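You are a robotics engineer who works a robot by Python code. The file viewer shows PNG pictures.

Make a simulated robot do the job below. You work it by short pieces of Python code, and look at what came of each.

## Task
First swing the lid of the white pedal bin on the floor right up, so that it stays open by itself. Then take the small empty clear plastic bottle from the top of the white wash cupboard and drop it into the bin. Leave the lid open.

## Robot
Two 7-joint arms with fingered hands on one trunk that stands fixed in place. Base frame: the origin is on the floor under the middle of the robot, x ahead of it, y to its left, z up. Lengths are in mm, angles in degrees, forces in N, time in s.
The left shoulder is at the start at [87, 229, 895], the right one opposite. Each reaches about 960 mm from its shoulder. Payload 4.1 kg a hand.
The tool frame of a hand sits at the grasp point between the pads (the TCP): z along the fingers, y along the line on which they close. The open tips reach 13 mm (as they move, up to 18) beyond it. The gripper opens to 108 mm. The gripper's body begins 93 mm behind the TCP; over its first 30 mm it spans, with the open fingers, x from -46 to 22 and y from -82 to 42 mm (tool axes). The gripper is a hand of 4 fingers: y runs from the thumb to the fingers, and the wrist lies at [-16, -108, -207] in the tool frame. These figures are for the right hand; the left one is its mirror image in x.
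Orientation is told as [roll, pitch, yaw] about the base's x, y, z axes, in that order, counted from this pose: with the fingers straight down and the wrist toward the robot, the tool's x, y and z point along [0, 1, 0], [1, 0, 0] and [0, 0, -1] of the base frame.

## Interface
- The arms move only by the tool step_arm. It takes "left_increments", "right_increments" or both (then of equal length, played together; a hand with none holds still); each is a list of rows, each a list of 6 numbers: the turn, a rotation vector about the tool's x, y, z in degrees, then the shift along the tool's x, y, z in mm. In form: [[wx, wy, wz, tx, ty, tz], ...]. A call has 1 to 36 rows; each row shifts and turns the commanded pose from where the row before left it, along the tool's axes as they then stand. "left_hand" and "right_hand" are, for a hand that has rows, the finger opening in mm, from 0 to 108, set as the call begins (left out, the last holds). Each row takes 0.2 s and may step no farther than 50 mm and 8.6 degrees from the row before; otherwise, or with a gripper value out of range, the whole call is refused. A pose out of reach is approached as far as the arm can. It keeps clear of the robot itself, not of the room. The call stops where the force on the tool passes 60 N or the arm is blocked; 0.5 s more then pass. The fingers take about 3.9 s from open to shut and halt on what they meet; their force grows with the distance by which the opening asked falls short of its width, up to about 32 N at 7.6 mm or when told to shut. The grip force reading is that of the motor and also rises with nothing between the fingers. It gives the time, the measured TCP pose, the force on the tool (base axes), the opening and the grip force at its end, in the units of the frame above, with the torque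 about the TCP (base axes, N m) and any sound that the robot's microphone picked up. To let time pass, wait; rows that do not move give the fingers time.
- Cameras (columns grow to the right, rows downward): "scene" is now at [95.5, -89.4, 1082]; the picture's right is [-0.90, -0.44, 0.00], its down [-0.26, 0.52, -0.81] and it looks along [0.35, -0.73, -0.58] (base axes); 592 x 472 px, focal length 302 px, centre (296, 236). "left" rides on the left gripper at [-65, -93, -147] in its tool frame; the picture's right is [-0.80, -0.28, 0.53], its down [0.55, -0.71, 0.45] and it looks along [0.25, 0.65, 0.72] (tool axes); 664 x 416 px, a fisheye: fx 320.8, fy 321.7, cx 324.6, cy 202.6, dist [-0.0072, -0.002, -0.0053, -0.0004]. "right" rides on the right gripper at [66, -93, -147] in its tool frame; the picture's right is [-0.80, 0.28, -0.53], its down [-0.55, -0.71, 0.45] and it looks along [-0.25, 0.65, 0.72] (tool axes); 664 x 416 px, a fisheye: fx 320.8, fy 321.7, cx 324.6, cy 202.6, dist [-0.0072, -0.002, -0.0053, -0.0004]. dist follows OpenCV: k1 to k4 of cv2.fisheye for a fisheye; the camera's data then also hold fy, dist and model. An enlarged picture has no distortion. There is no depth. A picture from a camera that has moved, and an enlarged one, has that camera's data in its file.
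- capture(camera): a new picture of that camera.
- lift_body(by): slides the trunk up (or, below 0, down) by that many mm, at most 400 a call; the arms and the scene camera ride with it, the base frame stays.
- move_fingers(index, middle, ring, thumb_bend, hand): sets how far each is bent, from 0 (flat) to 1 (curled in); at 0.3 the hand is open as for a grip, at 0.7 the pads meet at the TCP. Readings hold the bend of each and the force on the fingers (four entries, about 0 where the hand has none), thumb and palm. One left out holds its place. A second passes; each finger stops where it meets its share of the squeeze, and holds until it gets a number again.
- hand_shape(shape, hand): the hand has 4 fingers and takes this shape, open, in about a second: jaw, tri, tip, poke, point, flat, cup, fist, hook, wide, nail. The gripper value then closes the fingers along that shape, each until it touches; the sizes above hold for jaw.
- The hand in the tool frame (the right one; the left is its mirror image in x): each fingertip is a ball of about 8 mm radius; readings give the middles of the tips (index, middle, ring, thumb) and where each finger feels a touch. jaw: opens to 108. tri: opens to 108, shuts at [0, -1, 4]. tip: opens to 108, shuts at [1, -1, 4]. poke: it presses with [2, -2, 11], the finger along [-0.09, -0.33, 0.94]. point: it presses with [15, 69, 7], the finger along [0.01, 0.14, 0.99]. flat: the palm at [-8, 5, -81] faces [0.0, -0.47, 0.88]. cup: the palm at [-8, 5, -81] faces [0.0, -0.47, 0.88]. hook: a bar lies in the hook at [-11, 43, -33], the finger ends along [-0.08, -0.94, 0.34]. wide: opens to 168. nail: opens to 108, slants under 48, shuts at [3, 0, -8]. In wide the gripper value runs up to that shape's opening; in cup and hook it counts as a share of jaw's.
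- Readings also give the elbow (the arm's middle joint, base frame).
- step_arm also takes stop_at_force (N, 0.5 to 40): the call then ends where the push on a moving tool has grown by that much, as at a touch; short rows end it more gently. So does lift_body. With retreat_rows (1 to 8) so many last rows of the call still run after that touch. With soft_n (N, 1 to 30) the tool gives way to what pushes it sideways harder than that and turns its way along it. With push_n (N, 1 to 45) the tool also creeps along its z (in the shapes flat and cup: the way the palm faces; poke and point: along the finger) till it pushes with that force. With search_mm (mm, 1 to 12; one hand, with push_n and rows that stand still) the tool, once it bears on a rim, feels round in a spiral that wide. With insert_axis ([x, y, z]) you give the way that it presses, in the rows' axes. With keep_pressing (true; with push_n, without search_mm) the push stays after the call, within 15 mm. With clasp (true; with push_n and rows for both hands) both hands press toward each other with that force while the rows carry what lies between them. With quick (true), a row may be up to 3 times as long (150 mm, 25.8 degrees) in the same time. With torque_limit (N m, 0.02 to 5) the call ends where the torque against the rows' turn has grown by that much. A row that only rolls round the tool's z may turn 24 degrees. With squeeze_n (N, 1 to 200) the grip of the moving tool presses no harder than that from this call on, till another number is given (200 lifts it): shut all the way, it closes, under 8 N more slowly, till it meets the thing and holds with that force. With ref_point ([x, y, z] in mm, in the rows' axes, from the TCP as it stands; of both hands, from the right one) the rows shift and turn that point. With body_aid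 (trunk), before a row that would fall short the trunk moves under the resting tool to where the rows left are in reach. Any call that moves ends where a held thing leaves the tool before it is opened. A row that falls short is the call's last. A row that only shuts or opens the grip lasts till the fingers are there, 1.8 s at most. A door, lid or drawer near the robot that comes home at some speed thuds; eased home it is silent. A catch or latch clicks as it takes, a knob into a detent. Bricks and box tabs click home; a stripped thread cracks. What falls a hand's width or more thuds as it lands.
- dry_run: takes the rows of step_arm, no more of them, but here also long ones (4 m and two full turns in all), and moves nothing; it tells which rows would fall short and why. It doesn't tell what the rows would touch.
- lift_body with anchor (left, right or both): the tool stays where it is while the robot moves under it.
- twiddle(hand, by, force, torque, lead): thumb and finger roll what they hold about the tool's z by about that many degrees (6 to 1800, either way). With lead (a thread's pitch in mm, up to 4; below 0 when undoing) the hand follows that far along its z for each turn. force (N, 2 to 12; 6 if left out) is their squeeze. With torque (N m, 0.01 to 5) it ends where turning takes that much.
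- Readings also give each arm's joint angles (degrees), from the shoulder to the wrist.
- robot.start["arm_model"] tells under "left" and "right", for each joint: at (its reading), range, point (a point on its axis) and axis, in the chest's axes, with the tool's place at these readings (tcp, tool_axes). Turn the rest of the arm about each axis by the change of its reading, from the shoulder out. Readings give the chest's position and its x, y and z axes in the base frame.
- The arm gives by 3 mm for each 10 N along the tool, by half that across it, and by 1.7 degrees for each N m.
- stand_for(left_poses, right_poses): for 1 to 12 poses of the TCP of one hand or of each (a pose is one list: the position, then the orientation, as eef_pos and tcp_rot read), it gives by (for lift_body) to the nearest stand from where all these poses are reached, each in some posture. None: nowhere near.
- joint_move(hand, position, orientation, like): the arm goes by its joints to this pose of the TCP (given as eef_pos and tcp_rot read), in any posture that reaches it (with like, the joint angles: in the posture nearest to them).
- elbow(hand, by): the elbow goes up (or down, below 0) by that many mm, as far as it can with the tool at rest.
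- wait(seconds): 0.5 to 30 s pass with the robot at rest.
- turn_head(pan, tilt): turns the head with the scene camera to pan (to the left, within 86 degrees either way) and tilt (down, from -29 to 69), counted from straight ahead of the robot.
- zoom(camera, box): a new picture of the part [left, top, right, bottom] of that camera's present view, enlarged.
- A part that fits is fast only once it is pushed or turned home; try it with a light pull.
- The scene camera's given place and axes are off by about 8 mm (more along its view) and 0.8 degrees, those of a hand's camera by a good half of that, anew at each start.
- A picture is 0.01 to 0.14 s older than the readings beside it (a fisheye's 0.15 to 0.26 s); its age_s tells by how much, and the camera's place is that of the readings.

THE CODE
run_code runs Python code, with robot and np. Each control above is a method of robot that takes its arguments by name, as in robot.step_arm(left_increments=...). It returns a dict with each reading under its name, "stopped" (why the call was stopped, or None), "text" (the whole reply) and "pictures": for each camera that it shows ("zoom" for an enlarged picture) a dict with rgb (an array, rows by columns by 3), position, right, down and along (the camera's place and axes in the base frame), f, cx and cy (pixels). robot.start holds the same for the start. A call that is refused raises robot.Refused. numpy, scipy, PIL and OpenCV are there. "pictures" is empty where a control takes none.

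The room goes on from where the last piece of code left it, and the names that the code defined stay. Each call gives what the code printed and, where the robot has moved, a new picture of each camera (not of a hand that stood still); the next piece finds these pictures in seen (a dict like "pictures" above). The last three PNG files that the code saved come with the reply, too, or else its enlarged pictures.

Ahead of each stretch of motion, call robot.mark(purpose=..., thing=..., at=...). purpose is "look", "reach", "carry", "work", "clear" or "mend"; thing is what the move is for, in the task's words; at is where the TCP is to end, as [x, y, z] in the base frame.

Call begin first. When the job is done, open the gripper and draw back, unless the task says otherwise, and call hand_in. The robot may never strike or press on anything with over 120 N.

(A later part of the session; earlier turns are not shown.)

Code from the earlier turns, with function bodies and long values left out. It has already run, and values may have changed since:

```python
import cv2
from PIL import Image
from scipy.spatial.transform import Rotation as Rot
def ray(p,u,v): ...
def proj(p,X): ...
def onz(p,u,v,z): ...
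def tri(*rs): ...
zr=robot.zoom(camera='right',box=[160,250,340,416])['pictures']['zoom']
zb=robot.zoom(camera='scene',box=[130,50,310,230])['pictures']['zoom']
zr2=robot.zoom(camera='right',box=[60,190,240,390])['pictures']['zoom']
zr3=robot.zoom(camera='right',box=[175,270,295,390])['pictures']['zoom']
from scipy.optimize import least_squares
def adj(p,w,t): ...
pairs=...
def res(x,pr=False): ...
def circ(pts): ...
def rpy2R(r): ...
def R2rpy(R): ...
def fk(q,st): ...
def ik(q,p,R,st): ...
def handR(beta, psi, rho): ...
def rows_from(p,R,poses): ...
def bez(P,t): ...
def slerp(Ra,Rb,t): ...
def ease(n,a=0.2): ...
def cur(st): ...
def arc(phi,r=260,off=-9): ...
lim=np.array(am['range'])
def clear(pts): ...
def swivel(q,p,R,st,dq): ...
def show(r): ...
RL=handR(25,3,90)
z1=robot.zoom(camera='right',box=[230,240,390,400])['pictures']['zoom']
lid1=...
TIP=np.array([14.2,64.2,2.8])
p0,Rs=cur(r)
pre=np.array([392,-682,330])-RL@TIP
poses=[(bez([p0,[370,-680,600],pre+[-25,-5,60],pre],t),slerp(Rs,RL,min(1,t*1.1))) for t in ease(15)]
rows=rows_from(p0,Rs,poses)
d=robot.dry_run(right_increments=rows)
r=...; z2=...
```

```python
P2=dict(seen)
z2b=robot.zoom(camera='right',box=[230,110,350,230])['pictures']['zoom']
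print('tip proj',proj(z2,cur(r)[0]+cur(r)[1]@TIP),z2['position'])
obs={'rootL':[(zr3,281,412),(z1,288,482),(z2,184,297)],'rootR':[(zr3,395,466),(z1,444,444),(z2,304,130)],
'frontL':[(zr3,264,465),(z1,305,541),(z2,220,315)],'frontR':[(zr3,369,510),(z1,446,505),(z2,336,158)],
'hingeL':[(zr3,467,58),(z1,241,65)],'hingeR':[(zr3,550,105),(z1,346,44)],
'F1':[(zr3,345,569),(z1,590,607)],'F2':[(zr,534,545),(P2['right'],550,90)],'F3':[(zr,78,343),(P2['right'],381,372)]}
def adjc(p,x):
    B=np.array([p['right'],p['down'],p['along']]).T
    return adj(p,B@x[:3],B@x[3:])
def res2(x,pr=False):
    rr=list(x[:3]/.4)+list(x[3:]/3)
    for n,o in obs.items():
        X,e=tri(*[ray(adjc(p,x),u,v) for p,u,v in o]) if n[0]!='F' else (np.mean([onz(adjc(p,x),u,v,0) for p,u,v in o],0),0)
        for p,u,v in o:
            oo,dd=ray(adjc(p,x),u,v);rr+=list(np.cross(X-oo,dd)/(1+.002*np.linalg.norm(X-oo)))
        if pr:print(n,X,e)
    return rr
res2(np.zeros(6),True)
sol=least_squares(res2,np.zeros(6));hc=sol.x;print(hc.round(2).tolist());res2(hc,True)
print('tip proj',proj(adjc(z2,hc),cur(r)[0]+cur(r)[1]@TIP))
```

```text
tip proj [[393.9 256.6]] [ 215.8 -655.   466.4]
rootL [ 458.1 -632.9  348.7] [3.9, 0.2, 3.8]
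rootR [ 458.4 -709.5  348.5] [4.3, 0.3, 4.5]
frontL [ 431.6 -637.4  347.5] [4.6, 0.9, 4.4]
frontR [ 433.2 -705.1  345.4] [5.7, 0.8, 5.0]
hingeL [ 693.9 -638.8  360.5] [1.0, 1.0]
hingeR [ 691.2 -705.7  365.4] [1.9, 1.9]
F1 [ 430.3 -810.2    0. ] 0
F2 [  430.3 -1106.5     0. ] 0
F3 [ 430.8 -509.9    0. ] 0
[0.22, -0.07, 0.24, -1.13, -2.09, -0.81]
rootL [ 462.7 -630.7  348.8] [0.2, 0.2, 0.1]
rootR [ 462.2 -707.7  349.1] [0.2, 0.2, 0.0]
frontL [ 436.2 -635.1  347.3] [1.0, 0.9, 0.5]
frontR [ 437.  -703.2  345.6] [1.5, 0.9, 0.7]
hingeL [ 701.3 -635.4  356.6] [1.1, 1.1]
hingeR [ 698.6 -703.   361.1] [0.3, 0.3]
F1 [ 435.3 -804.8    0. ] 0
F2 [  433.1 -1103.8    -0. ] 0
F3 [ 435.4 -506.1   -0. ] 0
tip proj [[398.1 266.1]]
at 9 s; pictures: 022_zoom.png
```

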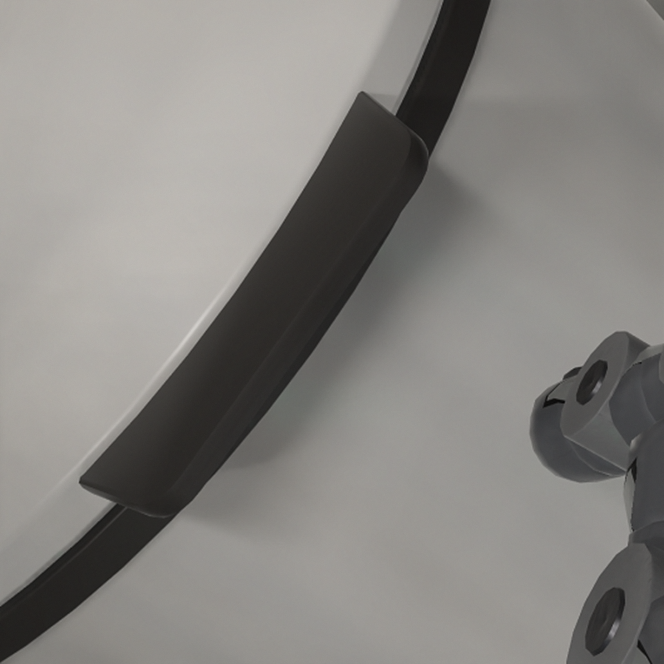

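```python
H=np.array([703,-669,348.])
def arc(phi,r=None,off=-15):
    if r is None:r=np.interp(phi,[0,5,15,100],[257,257,254,254])
    a=np.radians(phi);return H+r*np.array([-np.cos(a),0,np.sin(a)])+off*np.array([np.sin(a),0,np.cos(a)])
r=robot.elbow(hand='right',by=90);show(r)
p0,Rs=cur(r)
t0=p0+Rs@TIP;t1=np.array([445.5,-670,321])
poses=[(bez([t0,[420,-675,320],t1],t)-RL@TIP,RL) for t in ease(4,.35)]
r=robot.step_arm(right_increments=rows_from(p0,Rs,poses));show(r)
z3=robot.zoom(camera='right',box=[260,120,400,260])['pictures']['zoom']
```

```text
stopped None
t 10.1
right_eef_pos [344.7, -633.7, 335.4]
right_tcp_rot [69.9, 14.6, -52.2]
right_contact_force [1.0, -1.0, -0.3]
right_grip_width 0.0
right_gripper_force 0.1
right_shape point
right_finger forces [0.0, 0.0, 0.0, 0.1, 0.0, 0.1]
right_fingertips [[14.2, 64.2, 2.8], [-11.1, -6.7, -61.4], [-26.7, -10.9, -67.3], [11.1, 34.1, -28.6]]
right_joint angles [-27.0, 36.7, 26.2, 78.4, 117.3, -38.9, 4.4]
right_elbow [-72.1, -474.1, 588.1]
chest position [1.5, -2.4, 861.3]
['right_wrist_torque: [0.0, 0.0, -0.01]', 'right_bend: [0.28, 0.99, 1.0, 0.99]']
index tip [ 390.6 -680.7  331.2] clear 292.0326406066448
stopped None
t 11.3
right_eef_pos [399.7, -626.6, 325.8]
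right_tcp_rot [69.5, 14.9, -52.4]
right_contact_force [-1.9, -0.5, -0.6]
right_grip_width 0.0
right_gripper_force 0.1
right_shape point
right_finger forces [2.0, 0.0, 0.0, 0.0, 0.1, 0.1]
right_fingertips [[14.4, 63.4, 3.1], [-11.1, -6.7, -61.4], [-26.7, -10.9, -67.3], [11.1, 34.1, -28.6]]
right_joint angles [-21.4, 37.8, 21.3, 77.1, 113.0, -34.4, 8.9]
right_elbow [-40.0, -477.8, 579.4]
chest position [1.5, -2.5, 861.3]
['right_wrist_torque: [0.0, -0.02, -0.07]', 'right_bend: [0.28, 0.99, 1.0, 0.99]', 'right_touch: [[19.0, 70.3, 7.1], -, -, -]', "right joints allow a turn about the tool's z of: [120.0, -50.0]"]
index tip [ 445.3 -672.8  321.5] clear 250.8381707749172
at 11 s; pictures: scene, right, 025_zoom.png
```

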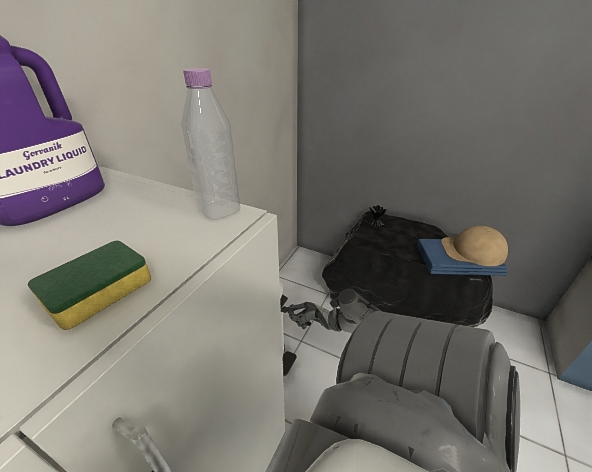

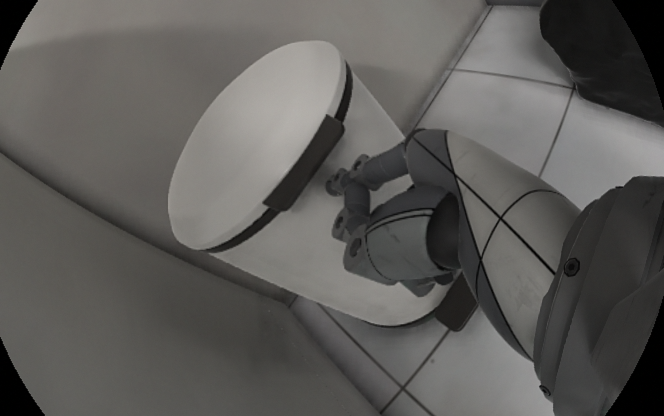

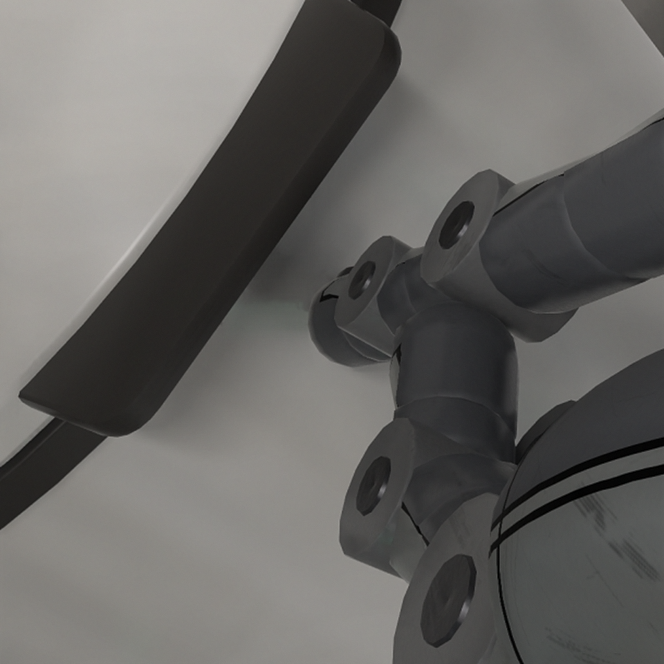

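```python
H=np.array([699,-671,348.])
robot.mark(purpose='work',thing='lid of the white pedal bin',at=(arc(95)-RL@TIP).round().tolist())
p0,Rs=cur(r)
pts=[np.array([442,-671,326.])]+[arc(a) for a in (0.3,3,6.5,11,16,22,28,34,40,46,51,55)]
r=robot.step_arm(right_increments=rows_from(p0,Rs,[(x-RL@TIP,RL) for x in pts]));show(r)
z4=robot.zoom(camera='right',box=[230,90,430,290])['pictures']['zoom']
```

```text
stopped None
t 14.3
right_eef_pos [496.5, -622.1, 550.5]
right_tcp_rot [69.6, 14.9, -52.4]
right_contact_force [-1.3, -0.2, 1.0]
right_grip_width 0.0
right_gripper_force 0.1
right_shape point
right_finger forces [0.8, 0.0, 0.0, 0.0, 0.0, 0.0]
right_fingertips [[15.9, 65.3, 0.7], [-11.1, -6.7, -61.4], [-26.7, -10.9, -67.3], [11.1, 34.1, -28.6]]
right_joint angles [-32.5, 85.0, -0.2, 105.0, 113.9, 5.4, 56.7]
right_elbow [8.2, -618.5, 836.9]
chest position [2.0, -2.7, 861.4]
['right_wrist_torque: [-0.02, 0.01, -0.01]', 'right_bend: [0.28, 0.99, 1.0, 0.99]', 'right_touch: [[20.9, 71.5, 5.3], -, -, -]', "right joints allow a turn about the tool's z of: [160.0, -120.0]"]
index tip [ 542.2 -671.3  547.9] clear 218.93546381576883
at 14 s; pictures: scene, right, 028_zoom.png
```

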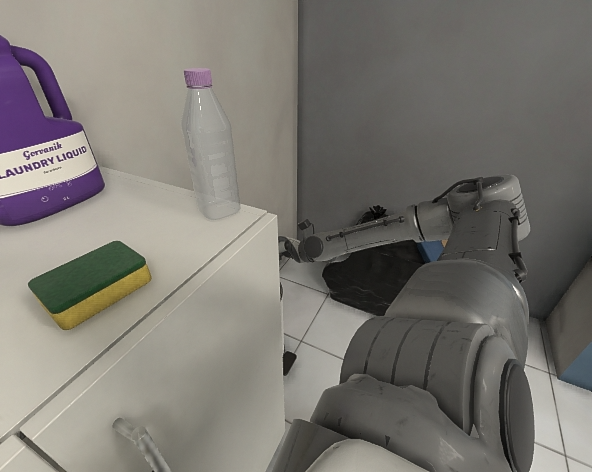

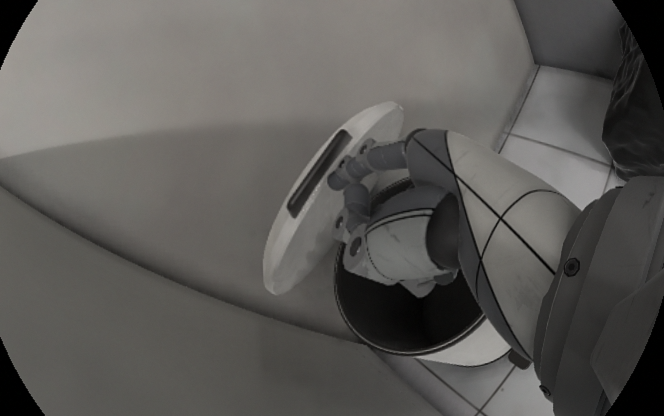

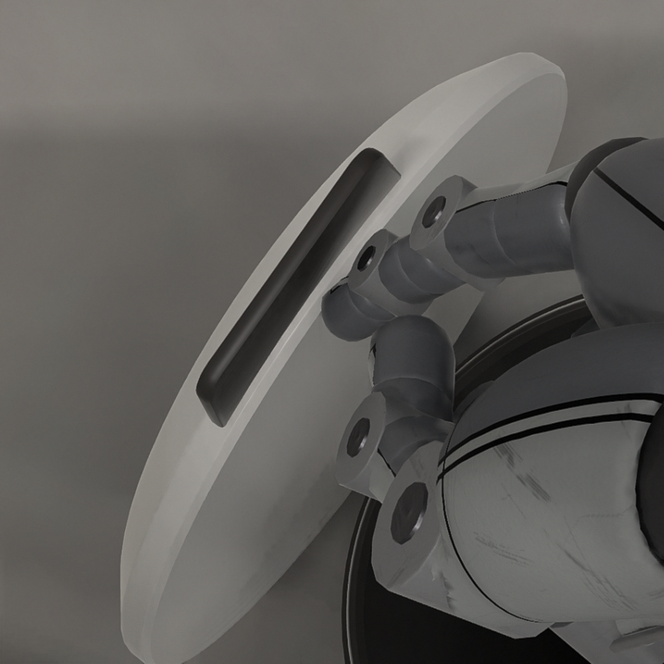

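```python
def ony(p,u,v,y):
    o,d=ray(p,u,v);return o+d*(y-o[1])/d[1]
p0,Rs=cur(r)
print('touch',p0+Rs@np.array([20.9,71.5,5.3]))
pts=[arc(a,r=rr) for a,rr in ((58,253),(63,252),(69,251),(75,250),(81,249),(85,249),(87,249))]
r=robot.step_arm(right_increments=rows_from(p0,Rs,[(x-RL@TIP,RL) for x in pts]));show(r)
if r['stopped'] is None and r['right_finger forces'][0]<2.5:
    p0=pts[-1]-RL@TIP
    pts=[arc(a,r=249) for a in (88,89,90,91,92,93,94)]
    r=robot.step_arm(right_increments=rows_from(p0,RL,[(x-RL@TIP,RL) for x in pts]),stop_at_force=3);show(r)
z5=robot.zoom(camera='right',box=[200,70,460,330])['pictures']['zoom']
```

```text
touch [ 551.1 -673.   549.3]
stopped None
t 16.1
right_eef_pos [624.9, -624.0, 599.7]
right_tcp_rot [69.7, 15.0, -52.1]
right_contact_force [0.4, -0.1, -0.3]
right_grip_width 103.7
right_gripper_force 0.1
right_shape point
right_finger forces [0.1, 0.1, 0.1, 0.0, 0.0, 0.0]
right_fingertips [[15.2, 66.8, -0.7], [-11.1, -6.7, -61.4], [-26.7, -10.9, -67.3], [11.1, 34.1, -28.6]]
right_joint angles [15.2, 93.4, -41.5, 93.5, 134.0, 3.0, 49.6]
right_elbow [126.8, -619.0, 873.4]
chest position [3.7, -1.9, 860.8]
['right_wrist_torque: [-0.03, 0.01, -0.01]', 'right_bend: [0.28, 0.99, 1.0, 0.99]', "right joints allow a turn about the tool's z of: [0.0, -90.0]"]
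index tip [ 670.5 -675.   596.4] clear 198.0196100850165
stopped None
t 17.9
right_eef_pos [655.4, -623.8, 601.4]
right_tcp_rot [69.7, 15.0, -52.1]
right_contact_force [0.4, -0.5, 0.3]
right_grip_width 103.7
right_gripper_force 0.0
right_shape point
right_finger forces [0.0, 0.1, 0.0, 0.0, 0.1, 0.0]
right_fingertips [[15.2, 66.8, -0.7], [-11.1, -6.7, -61.4], [-26.7, -10.9, -67.3], [11.1, 34.1, -28.6]]
right_joint angles [26.8, 91.4, -51.6, 89.0, 135.6, 1.4, 48.8]
right_elbow [155.6, -615.5, 868.5]
chest position [3.8, -1.9, 860.8]
['right_wrist_torque: [-0.01, 0.02, -0.02]', 'right_bend: [0.28, 0.99, 1.0, 0.99]', "right joints allow a turn about the tool's z of: [0.0, -90.0]"]
index tip [ 701.  -674.8  598.1] clear 190.1179465760698
at 18 s; pictures: scene, right, 032_zoom.png
```

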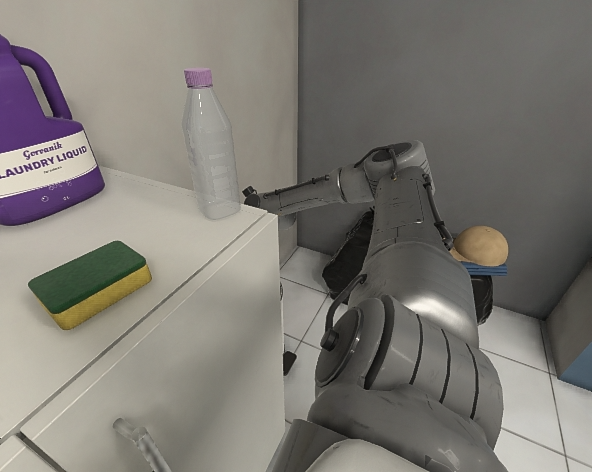

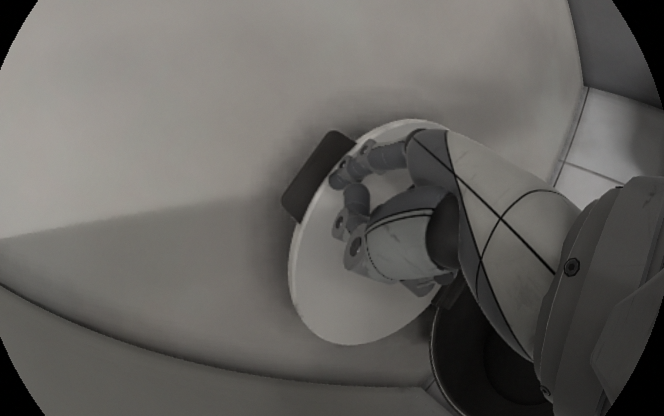

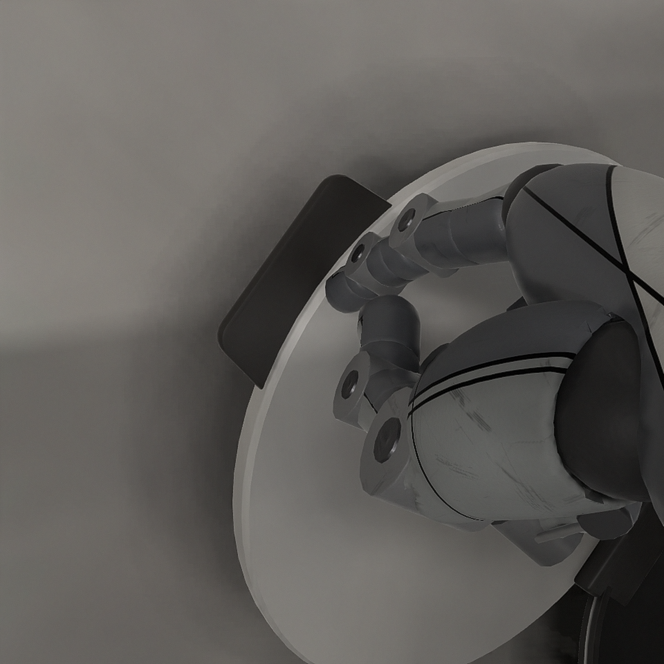

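```python
def pair(p,a,b,w):
    o,d1=ray(p,*a);_,d2=ray(p,*b)
    t=np.linalg.lstsq(np.c_[d1,-d2],np.array([0,w,0.]),rcond=None)[0]
    return o+t[0]*d1,o+t[1]*d2
for p in (z5,adjc(z5,hc)):
    print(pair(p,(263,390),(392,206),77),pair(p,(213,338),(333,167),68))
print(pair(adjc(z4,hc),(220,427),(400,176),77))
print(pair(adjc(z2,hc),(184,297),(304,130),77))
z5b=robot.zoom(camera='right',box=[270,120,390,240])['pictures']['zoom']
```

```text
(array([ 720.8, -629.5,  581.6]), array([ 721. , -706.5,  581.8])) (array([ 725.6, -634.7,  607. ]), array([ 725.8, -702.7,  607.3]))
(array([ 722. , -631.2,  584.6]), array([ 721.9, -708.2,  584.5])) (array([ 726.6, -636.4,  609.9]), array([ 726.7, -704.4,  610.1]))
(array([ 564. , -631.5,  541. ]), array([ 563.7, -708.5,  540.5]))
(array([ 462.8, -630.8,  348.7]), array([ 462.8, -707.8,  348.7]))
at 18 s; pictures: 034_zoom.png
```

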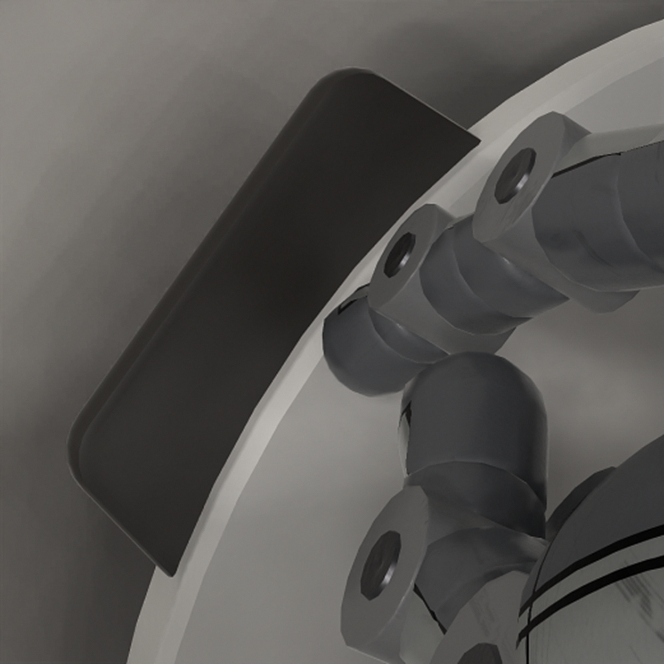

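```python
zr2c=adjc(zr2,hc)
# scene camera refit against the calibrated hand camera
def res3(x,pr=False):
    rr=list(x[:3]/.6)+list(x[3:6]/6)
    for a,b,z in pairs:
        ra=ray(adjc(a[0],hc),*a[1:]);rb=ray(adj(b[0],x[:3],x[3:6]),*b[1:])
        X,e=tri(ra,rb);n=np.cross(ra[1],rb[1]);n/=np.linalg.norm(n)
        rr.append(n@(ra[0]-rb[0])/1.5)
        if z is not None:rr.append((X[2]-z)/5)
        if pr:print(X,e)
    return rr
sc=least_squares(res3,np.zeros(6)).x;print(sc.round(2).tolist());res3(sc,True)
print([onz(zr2c,*uv,965) for uv in [(309,190),(318,215),(365,272),(395,286),(425,280),(505,235),(528,200),(520,170),(325,155)]])
zbc=adj(zb,sc[:3],sc[3:])
capc=tri(ray(zr2c,437,124),ray(zbc,236,52))[0]
def onplane(p,u,v,X):
    o,d=ray(p,u,v);n=X-o;n[2]=0;return o+d*((X-o)@n)/(d@n)
for uv in [(196,190),(324,195),(236,412),(350,405),(295,425),(202,56),(271,55)]:print(uv,onplane(zbc,*uv,capc))
def sideR(yaw,g):
    a=np.radians(yaw);g=np.radians(g)
    z=np.array([np.cos(a)*np.cos(g),np.sin(a)*np.cos(g),-np.sin(g)]);y=np.array([np.sin(a),-np.cos(a),0]);return np.c_[np.cross(y,z),y,z]
for yaw in (66,72,80):
    RG=sideR(yaw,20)
    q=ik([0,90,-20,120,150,-50,10],np.array([402,-419,945.]),RG,r)
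    for k in range(4):
        print(yaw,q,fk(q,r)[2][3],round(clear(fk(q,r)[2])))
        for j in range(3):q=swivel(q,np.array([402,-419,945.]),RG,r,-8)
```

```text
[-0.72, -0.38, 0.94, 6.49, -4.25, -2.89]
[ 437.7 -701.3  353.4] [0.3, 0.3]
[ 460.  -705.2  355.2] [0.1, 0.1]
[ 407.5 -710.1   52.2] [0.4, 0.4]
[ 434.6 -806.6   -1.2] [0.2, 0.2]
[  433.2 -1105.2    -0.3] [0.6, 0.6]
[ 402.8 -417.7 1034.6] [0.4, 0.4]
[ 315.4 -448.6  832.6] [0.6, 0.6]
[ 335.  -450.8  834. ] [0.0, 0.0]
[array([ 387.7, -388.7,  965. ]), array([ 382.2, -396.2,  965. ]), array([ 373.2, -419.2,  965. ]), array([ 373.2, -429.5,  965. ]), array([ 378.5, -436.1,  965. ]), array([ 402.9, -449.4,  965. ]), array([ 418.1, -449. ,  965. ]), array([ 426.8, -439.8,  965. ]), array([ 399.6, -384.4,  965. ])]
(196, 190) [ 425.4 -396.7  973.9]
(324, 195) [ 378.9 -439.9  967. ]
(236, 412) [ 427.9 -394.4  845.7]
(350, 405) [ 378.4 -440.4  840.3]
(295, 425) [ 403.9 -416.6  831.5]
(202, 56) [ 414.5 -406.8 1033.5]
(271, 55) [ 391.4 -428.2 1033.1]
66 [ 2685.9 -1536.  -3457.5   609.   1777.6  2780.5 -2918.6] [ 68.1  77.3 666.6] 243
66 [ 2449.5  -538.9 -3873.6   620.7  1582.1  2376.5 -4335.9] [ 406.3 -270.6 1015.6] 135
66 [ 2442.   -538.6 -3879.4   618.   1598.6  2370.6 -4322.9] [ 419.8 -282.9  969. ] 107
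66 [ 2435.5  -538.7 -3883.8   614.9  1615.6  2367.  -4308.7] [ 425.2 -296.9  928.9] 81
72 [-363.2  421.2   63.9  494.   468.  -437.9   80. ] [  69.3 -588.4  701. ] 194
72 [-347.7  414.    63.1  494.6  464.3 -453.7   84. ] [ 151.3 -562.2  668.1] 164
72 [-332.8  406.7   64.8  495.1  461.7 -470.4   87.5] [ 238.6 -524.3  660.7] 97
72 [-337.7  409.1   64.   495.   462.5 -464.7   86.4] [ 209.5 -538.   660. ] 126
80 [ -81.9  178.4  101.   255.5  303.6 -204.  -233.1] [ 417.5 -306.1  962.4] 102
80 [ -89.4  178.8   99.1  257.7  321.6 -200.6 -220.1] [ 422.5 -317.1  916.6] 71
80 [ -95.2  178.9   97.3  260.5  339.7 -200.2 -205.8] [ 421.6 -327.5  881.7] 47
80 [-100.4  178.7   94.8  263.7  357.5 -201.6 -191.3] [ 417.1 -338.3  850.5] 16
at 18 s; pictures: none, as the robot has not moved
```

```python
def ik2(q0,p,R,st,ez=None):
    def e(q):
        a,B,pts=fk(q,st);return np.r_[p-a,200*Rot.from_matrix(R@B.T).as_rotvec(),.01*(q-q0),[0 if ez is None else .1*(pts[3][2]-ez)]]
    so=least_squares(e,np.clip(q0,lim[:,0]+1,lim[:,1]-1),bounds=(lim[:,0],lim[:,1]));return so.x,np.linalg.norm(so.fun[:6])
RG=sideR(69,20)
B=np.array([401,-418,938.])
G=B+RG[:,0]*6+RG[:,2]*3
hd=np.array([np.cos(np.radians(69)),np.sin(np.radians(69)),0])
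PG=G-hd*105+[0,0,20]
RD=sideR(50,20);D=np.array([568,-671,420.])
for ez in (700,780,860):
    for p,R in ((PG,RG),(G,RG)):
        q,e=ik2(np.array([-3,61,64,130,108,-78,80.]),p,R,r,ez);print(ez,q,round(e,1),fk(q,r)[2][3],round(clear(fk(q,r)[2])))
p0,Rs=cur(r)
posesA=[(bez([p0,[500,-630,610],[370,-680,800],PG-hd*90+[0,0,10],PG],t),slerp(Rs,RG,t)) for t in ease(20)]
print(robot.dry_run(right_increments=rows_from(p0,Rs,posesA+[(G,RG),(G+[0,0,40],RG),(np.array([480,-650,950.]),RG),(np.array([560,-671,750.]),RD),(D,RD)]))['text'])
qa=np.array(r['right_joint angles']);qb=ik2(np.array([-3,61,64,130,108,-78,80.]),PG,RG,r,780)[0]
for t in np.linspace(0,1,11):
    a,Bm,pts=fk(qa+(qb-qa)*t,r);print(a,a+Bm@TIP)
for p,R in posesA:print(p)
```

```text
700 [  1.   60.7  74.2 121.2 111.4 -93.6  73.8] 0.0 [  84.4 -587.7  700.1] 233
700 [ -4.9  61.   64.1 137.1 104.6 -76.1  83.5] 0.0 [  61.1 -587.8  700. ] 191
780 [-31.2  68.6  79.5 119.4 123.9 -68.8  61.8] 0.0 [ -46.3 -597.7  779.8] 288
780 [-29.2  69.8  70.5 136.1 111.3 -55.5  77. ] 0.0 [ -32.1 -601.6  779.9] 210
860 [-54.4  72.4  86.9 117.5 136.7 -55.8  49.7] 0.0 [-102.1 -587.5  859.7] 299
860 [-51.6  75.   80.3 134.9 120.5 -41.1  68.5] 0.0 [ -82.  -595.8  859.7] 211
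every row is in reach
right fingertips at the last pose, as now bent (base frame): [[622.0, -710.0, 435.0], [523.0, -713.0, 431.0], [513.0, -719.0, 418.0], [578.0, -711.0, 441.0]]
[ 653.5 -622.   605.1] [ 699.4 -668.9  600.6]
[ 665.3 -564.9  636.2] [ 716.6 -605.5  628.5]
[ 665.5 -520.3  676.1] [ 721.2 -554.2  667.2]
[ 654.8 -489.2  721.1] [ 713.9 -516.8  713. ]
[ 633.9 -471.2  767.8] [ 695.5 -493.5  761.9]
[ 603.9 -464.8  813.2] [ 667.1 -482.8  810.4]
[ 566.1 -467.3  854.6] [ 630.1 -482.3  855.4]
[ 521.8 -475.8  890.5] [ 586.1 -489.2  894.9]
[ 472.5 -487.6  920.3] [ 536.6 -500.5  927.9]
[ 419.9 -500.1  944.1] [ 483.4 -513.9  954.4]
[ 365.1 -511.5  962.6] [ 427.7 -527.5  975. ]
[ 650.6 -624.   601.7]
[ 636.1 -624.8  603.5]
[ 612.5 -626.6  608.9]
[ 580.6 -629.7  621.2]
[ 545.9 -633.4  640.9]
[ 513.4 -636.5  665.7]
[ 483.4 -638.4  694.5]
[ 456.2 -638.6  726.1]
[ 431.9 -636.7  759.4]
[ 410.7 -632.3  793.4]
[ 392.9 -625.3  827. ]
[ 378.4 -615.6  859. ]
[ 367.5 -603.3  888.6]
[ 360.  -588.5  914.6]
[ 356.1 -571.4  936. ]
[ 355.7 -552.6  951.8]
[ 358.1 -534.9  960.2]
[ 361.5 -522.   962.8]
[ 364.1 -514.1  962.9]
[ 365.1 -511.5  962.6]
at 18 s; pictures: scene
```

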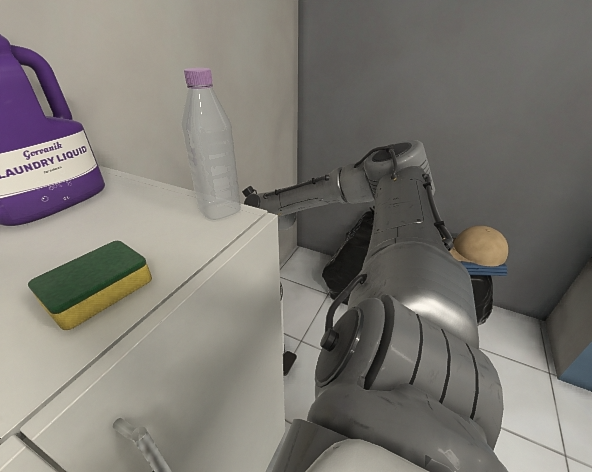

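```python
p0,Rs=cur(r)
W=np.array([490,-640,690.]);RW=slerp(Rs,RG,.35)
robot.mark(purpose='clear',thing='lid of the white pedal bin',at=W.tolist())
poses=[(bez([p0,[560,-628,608],W],t),slerp(Rs,RW,t*t)) for t in ease(7,.3)]
r=robot.step_arm(right_increments=rows_from(p0,Rs,poses));show(r)
z6=robot.zoom(camera='right',box=[300,100,600,416])['pictures']['zoom']
robot.mark(purpose='reach',thing='small empty clear plastic bottle',at=G.round().tolist())
r=robot.hand_shape(shape='jaw',hand='right');show(r)
```

```text
stopped None
t 19.8
right_eef_pos [490.6, -638.6, 689.0]
right_tcp_rot [70.5, 9.5, -41.3]
right_contact_force [0.0, -0.2, -0.3]
right_grip_width 103.7
right_gripper_force 0.0
right_shape point
right_finger forces [0.0, 0.2, 0.0, 0.1, 0.0, 0.0]
right_fingertips [[15.2, 66.8, -0.7], [-11.1, -6.7, -61.4], [-26.7, -10.9, -67.3], [11.1, 34.1, -28.6]]
right_joint angles [-37.7, 75.5, 34.4, 102.6, 121.2, -28.0, 42.6]
right_elbow [-38.6, -605.0, 808.8]
chest position [2.4, -3.4, 859.9]
['right_wrist_torque: [-0.03, -0.02, -0.01]', 'right_bend: [0.28, 0.99, 1.0, 0.99]', "right joints allow a turn about the tool's z of: [90.0, -120.0]"]
index tip [ 544.8 -680.4  692.3] clear 264.00745447220277
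stopped None
t 20.7
right_eef_pos [490.7, -638.5, 688.7]
right_tcp_rot [70.7, 9.5, -41.2]
right_contact_force [-0.3, 0.5, -1.2]
right_grip_width 103.8
right_gripper_force 0.0
right_shape jaw
right_finger forces [0.0, 0.0, 0.1, 0.0, 0.0, 0.1]
right_fingertips [[8.8, 60.6, 3.7], [-10.0, 57.7, 4.6], [-27.8, 54.4, 2.3], [-7.1, -57.9, 3.5]]
right_joint angles [-37.5, 75.4, 34.4, 102.4, 121.3, -28.2, 42.4]
right_elbow [-37.5, -607.4, 810.6]
chest position [2.4, -3.3, 859.9]
['right_wrist_torque: [-0.02, 0.02, 0.01]', 'right_bend: [0.3, 0.33, 0.36, 0.31]']
index tip [ 540.8 -673.8  685.7] clear 264.49763612744823
at 21 s; pictures: scene, right, 038_zoom.png
```

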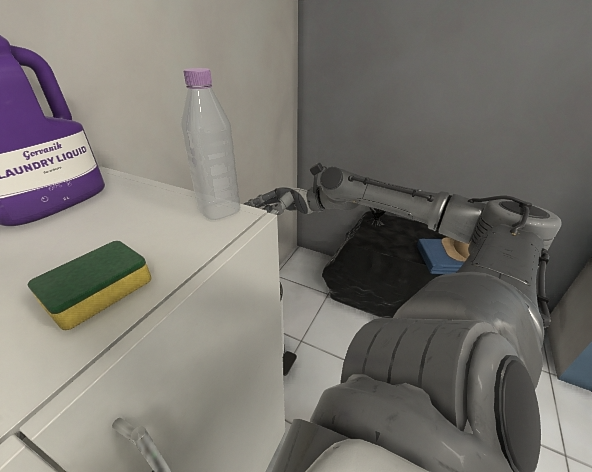

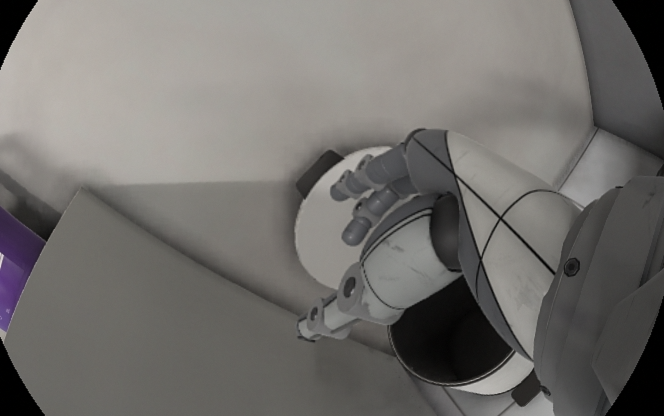

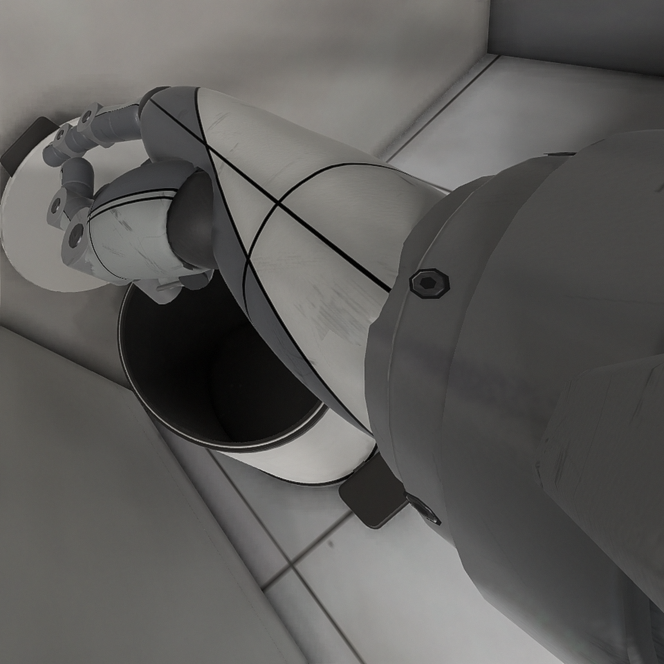

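```python
p0,Rs=cur(r)
poses=[(bez([p0,[380,-660,820],PG-hd*80+[0,0,10],PG],t),slerp(Rs,RG,t)) for t in ease(13)]
r=robot.step_arm(right_increments=rows_from(p0,Rs,poses),right_hand=108);show(r)
```

```text
stopped None
t 23.8
right_eef_pos [364.7, -510.7, 964.3]
right_tcp_rot [69.9, 0.2, -21.4]
right_contact_force [-0.2, 0.2, 0.8]
right_grip_width 104.7
right_gripper_force 0.1
right_shape jaw
right_finger forces [0.0, 0.0, 0.0, 0.1, 0.0, 0.1]
right_fingertips [[7.9, 61.0, 3.8], [-9.9, 60.9, 4.2], [-27.7, 62.1, -0.2], [-6.3, -60.9, 1.5]]
right_joint angles [-43.7, 70.8, 83.8, 119.2, 129.6, -61.3, 57.0]
right_elbow [-80.6, -593.0, 825.2]
chest position [1.8, -2.3, 863.9]
['right_wrist_torque: [-0.02, -0.04, -0.02]', 'right_bend: [0.3, 0.3, 0.3, 0.32]', "right joints allow a turn about the tool's z of: [110.0, -140.0]"]
index tip [ 423.8 -527.1  970.2] clear 300.93806624396825
at 24 s; pictures: scene, right
```

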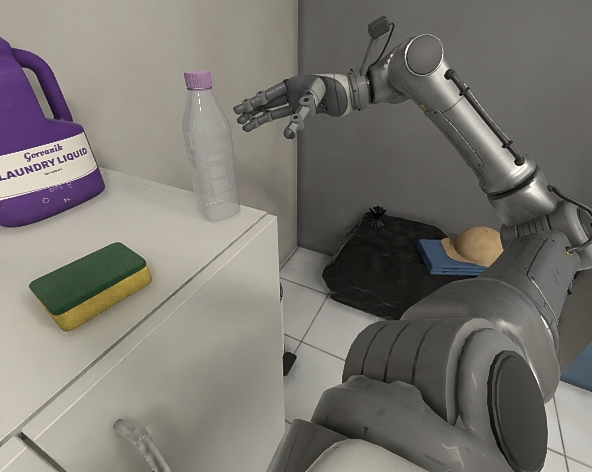

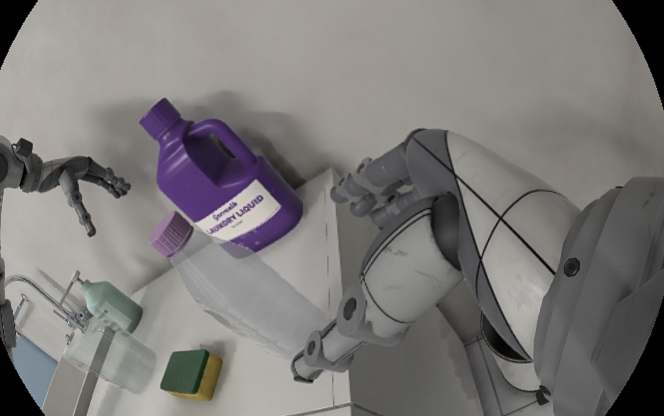

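```python
P3=dict(seen)
za=robot.zoom(camera='right',box=[20,260,230,416])['pictures']['zoom']
zc=robot.zoom(camera='right',box=[135,185,355,400])['pictures']['zoom']
print(proj(adjc(zc,hc),np.array([[401,-418,1034.],[401,-418,938.],[401,-418,833.]])))
```

```text
[[183.2 111.3]
 [411.6 282.8]
 [582.4 411. ]]
at 24 s; pictures: 043_zoom.png, 044_zoom.png
```

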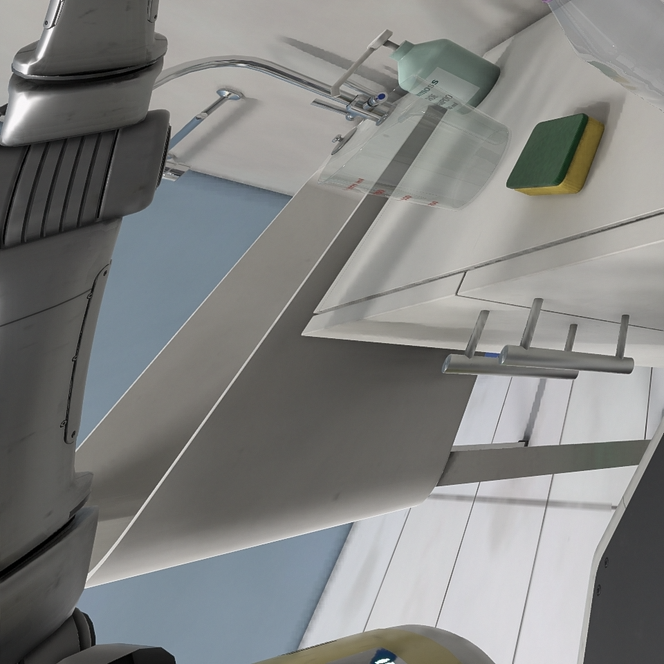

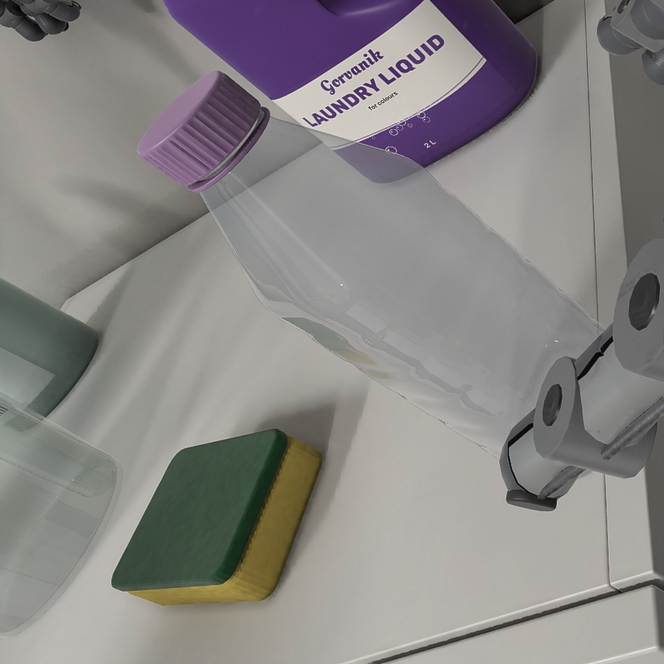

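```python
G=B+RG[:,0]*6-RG[:,2]*4
p0,Rs=cur(r)
poses=[(p0+(G-p0)*t,RG) for t in ease(6,.3)]
r=robot.step_arm(right_increments=rows_from(p0,Rs,poses),right_hand=100);show(r)
if r['stopped'] is None and np.linalg.norm(cur(r)[0]-G)<6:
    r=robot.step_arm(right_increments=[[0]*6],right_hand=0,squeeze_n=8);show(r)
zg=robot.zoom(camera='scene',box=[130,50,310,230])['pictures']['zoom']
```

```text
stopped None
t 25.3
right_eef_pos [401.8, -421.8, 945.5]
right_tcp_rot [70.3, -0.1, -20.9]
right_contact_force [-0.4, -0.5, 0.2]
right_grip_width 100.7
right_gripper_force 0.1
right_shape jaw
right_finger forces [0.1, 0.0, 0.0, 0.0, 0.1, 0.1]
right_fingertips [[8.4, 58.2, 3.7], [-9.3, 58.7, 4.9], [-28.0, 57.7, 0.3], [-7.2, -56.7, 2.7]]
right_joint angles [-47.7, 74.0, 79.3, 134.0, 120.3, -44.2, 68.9]
right_elbow [-78.6, -595.0, 846.3]
chest position [1.9, -2.1, 862.1]
['right_wrist_torque: [-0.05, -0.01, -0.03]', 'right_bend: [0.33, 0.33, 0.33, 0.33]', "right joints allow a turn about the tool's z of: [130.0, -170.0]"]
index tip [ 458.4 -436.7  952.3] clear 220.08227154092256
stopped None
t 28.2
right_eef_pos [401.7, -422.1, 945.6]
right_tcp_rot [70.3, -0.1, -20.9]
right_contact_force [0.7, -0.5, -0.6]
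right_grip_width 52.9
right_gripper_force 7.6
right_shape jaw
right_finger forces [4.5, 1.5, 1.2, 0.0, 7.2, 0.0]
right_fingertips [[8.0, 32.8, 3.8], [-9.5, 32.1, 4.1], [-27.1, 29.5, -0.1], [-4.1, -37.1, 3.1]]
right_joint angles [-47.7, 74.0, 79.3, 134.0, 120.3, -44.3, 68.9]
right_elbow [-78.6, -595.0, 846.3]
chest position [1.9, -2.1, 862.1]
['right_mean force: [-0.03, -0.09, -0.07]', 'right_wrist_torque: [-0.02, -0.05, 0.0]', 'right_bend: [0.52, 0.52, 0.54, 0.51]', 'right_touch: [[9.0, 26.7, 4.1], [-9.2, 25.7, 3.9], [-26.8, 24.0, 1.1], [-4.1, -31.4, 2.6]]', "right joints allow a turn about the tool's z of: [130.0, -170.0]"]
index tip [ 434.6 -427.9  951.9] clear 220.06020384528605
at 28 s; pictures: scene, right, 047_zoom.png
```

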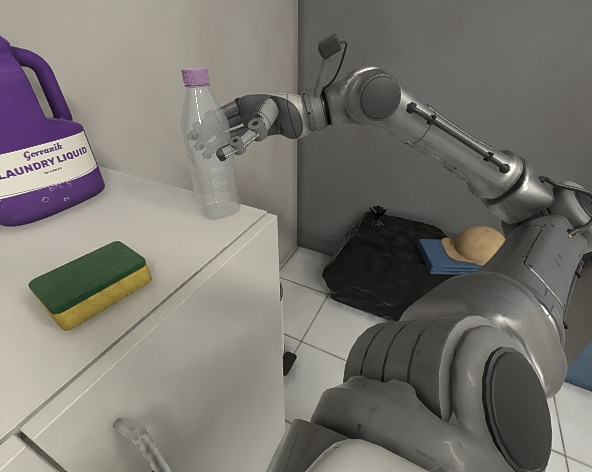

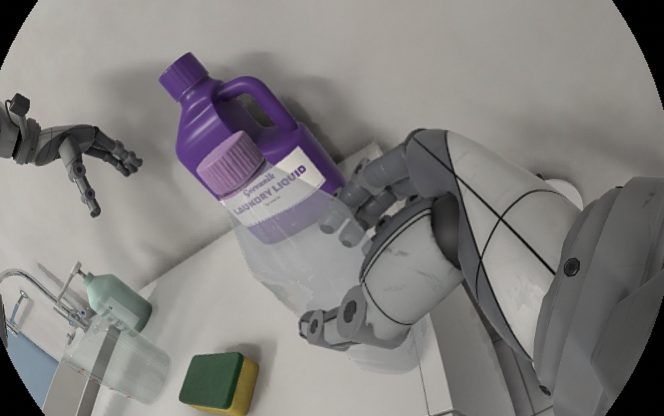

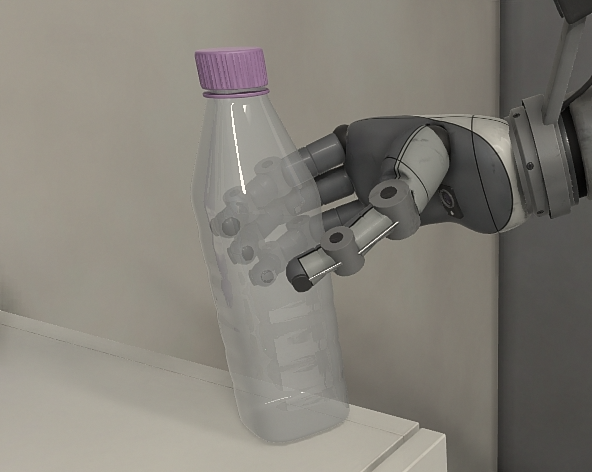

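```python
RD=sideR(52,22);D=np.array([566,-674,412.])
p0,Rs=cur(r)
from scipy.interpolate import PchipInterpolator, CubicSpline
def spl(P,ts):
    P=np.array(P,float);d=np.r_[0,np.cumsum(np.linalg.norm(np.diff(P,axis=0),axis=1))]
    c=PchipInterpolator(d/d[-1],P);return [c(t) for t in ts]
ts=ease(24,.22)
pts=spl([p0,p0+[0,-4,22],[412,-480,985],[465,-610,925],[535,-668,740],[564,-674,540],D],ts)
posesC=[(x,slerp(Rs,RD,t)) for x,t in zip(pts,ts)]
rowsC=rows_from(p0,Rs,posesC)
print(max(np.linalg.norm(x[3:]) for x in rowsC),robot.dry_run(right_increments=rowsC)['text'])
q=r['right_joint angles']
for p,R in posesC:
    q=ik(q,p,R,r);pp=fk(q,r)[2];print(p,q,pp[3],round(clear(pp)))
for ez in (500,560,600,700):
    q2,e=ik2(q,D,RD,r,ez);print(q2,round(e,1),fk(q2,r)[2][3],round(clear(fk(q2,r)[2])))
```

```text
45.30241502277366 every row is in reach
right fingertips at the last pose, as now bent (base frame): [[595.0, -688.0, 418.0], [591.0, -693.0, 402.0], [583.0, -700.0, 387.0], [537.0, -650.0, 407.0]]
[ 401.7 -422.3  950.2] [-47.5  74.6  79.  133.2 120.4 -44.3  68.7] [ -75.7 -598.6  848.9] 221
[ 401.7 -424.3  962.8] [-47.4  75.5  80.7 132.2 120.8 -45.5  69.7] [ -72.  -600.1  853.6] 232
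[ 402.5 -432.9  973.6] [-47.1  76.2  81.9 130.2 121.6 -47.1  69.6] [ -68.3 -601.4  856.8] 244
[ 407.8 -461.2  983. ] [-45.8  77.3  81.8 124.6 123.8 -50.4  66. ] [ -60.9 -603.9  859. ] 264
[ 416.3 -496.   983.8] [-44.5  78.3  80.  118.2 125.6 -53.   61.1] [ -52.6 -606.4  860.7] 280
[ 429.6 -536.4  972.8] [-42.8  79.5  76.2 111.  127.3 -54.8  54.7] [ -42.4 -609.3  861.5] 291
[ 445.1 -574.6  954. ] [-40.5  80.8  71.  103.9 129.  -55.7  48. ] [ -30.2 -612.3  862.3] 290
[ 460.7 -603.9  931.7] [-38.1  82.1  65.3  98.1 130.6 -55.5  42.2] [ -18.  -614.9  862.5] 286
[ 475.3 -622.1  907.1] [-35.8  82.9  59.7  94.5 131.7 -54.   37.9] [  -8.3 -616.7  860.9] 283
[ 491.  -637.8  874.1] [-32.6  83.3  52.5  91.2 133.1 -51.9  33. ] [   2.5 -618.3  855.7] 280
[ 506.5 -651.1  835.3] [-28.2  83.1  44.2  87.9 134.4 -49.7  28. ] [  14.7 -619.7  846. ] 275
[ 520.7 -661.   793.8] [-22.9  82.   35.9  85.  135.  -47.9  23.5] [  27.5 -620.   830.6] 270
[ 532.1 -667.   752.7] [-18.1  79.9  29.1  82.8 134.4 -46.3  20. ] [  38.5 -618.7  810.7] 265
[ 540.6 -669.4  713.5] [-14.5  77.2  24.1  81.2 133.1 -44.8  17.2] [  46.7 -615.7  789.2] 262
[ 548.4 -671.2  673.4] [-11.   74.   19.9  79.  131.6 -43.9  14.4] [  56.  -610.7  765.5] 257
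[ 555.3 -672.6  632.5] [ -7.8  70.4  16.6  76.1 129.9 -43.5  11.2] [  66.4 -603.5  740.6] 250
[ 560.6 -673.6  591.3] [ -4.8  66.6  14.3  72.5 128.3 -43.6   7.7] [  77.4 -594.2  715.7] 242
[ 563.6 -674.   550.2] [ -2.3  62.6  13.1  68.3 127.  -44.2   3.5] [  88.9 -582.9  691.9] 234
[ 564.8 -674.   509.3] [  0.3  58.8  12.6  63.1 125.9 -45.5  -1.2] [ 101.6 -570.1  669.8] 223
[ 565.5 -674.   474.3] [  2.9  55.5  12.9  57.5 125.1 -47.2  -6. ] [ 116.1 -558.1  653.1] 210
[ 565.8 -674.   447.1] [  5.4  53.1  13.5  51.9 124.4 -49.1 -10.3] [ 130.8 -548.4  642.3] 197
[ 566.  -674.   427.6] [  7.6  51.4  14.2  46.9 123.9 -50.8 -13.9] [ 144.1 -541.3  636.4] 184
[ 566.  -674.   415.9] [  9.3  50.5  14.8  43.3 123.5 -52.2 -16.3] [ 153.8 -537.2  634.1] 175
[ 566. -674.  412.] [  9.9  50.2  15.   42.  123.3 -52.7 -17.2] [ 157.5 -535.8  633.6] 171
[ 17.8  35.4  55.4  47.3  77.1 -69.9 -10.9] 2.1 [ 202.  -475.4  588.1] 104
[ 18.   36.1  54.8  46.1  78.  -69.8 -11.5] 0.8 [ 202.8 -478.6  591.2] 105
[ 13.1  41.   39.1  45.3  95.  -62.1 -11.3] 0.0 [ 175.9 -500.8  600.7] 138
[ 15.6  60.1 -20.   31.6 164.  -51.1 -32.3] 0.2 [ 181.3 -560.1  680.9] 159
at 28 s; pictures: scene
```

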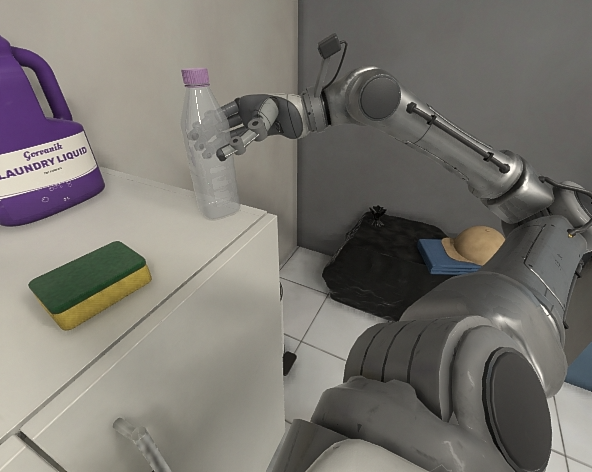

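```python
robot.mark(purpose='carry',thing='small empty clear plastic bottle',at=D.tolist())
r=robot.step_arm(right_increments=rowsC);show(r)
c=robot.capture(camera='right')['pictures']['right']
im=c['rgb'].copy()
for u,v in proj(adjc(c,hc),np.array([[578+120*np.cos(a),-670+120*np.sin(a),338] for a in np.linspace(0,6.28,40)])):cv2.circle(im,(int(u),int(v)),1,(255,0,0),-1)
Image.fromarray(im).resize((1328,832)).save('o.png')
```

```text
stopped None
t 33.5
right_eef_pos [566.2, -674.1, 410.6]
right_tcp_rot [68.0, -0.1, -37.8]
right_contact_force [0.6, 0.2, 1.1]
right_grip_width 51.9
right_gripper_force 8.6
right_shape jaw
right_finger forces [4.6, 1.7, 0.7, 0.0, 7.0, 0.0]
right_fingertips [[8.0, 32.8, 3.8], [-9.5, 32.1, 4.1], [-27.1, 31.4, 0.2], [-4.1, -37.1, 3.1]]
right_joint angles [8.8, 49.4, 17.6, 44.6, 120.6, -52.8, -15.4]
right_elbow [152.8, -534.0, 626.6]
chest position [1.7, -2.9, 861.7]
['right_wrist_torque: [-0.01, -0.02, -0.02]', 'right_bend: [0.52, 0.52, 0.54, 0.51]', 'right_touch: [[9.0, 27.5, 4.3], [-9.3, 26.5, 3.5], [-27.3, 23.8, 0.9], [-4.4, -30.8, 3.3]]', "right joints allow a turn about the tool's z of: [90.0, -10.0]"]
index tip [ 596.1 -689.   416.7] clear 176.03693853191837
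at 33 s; pictures: scene, right, o.png
```

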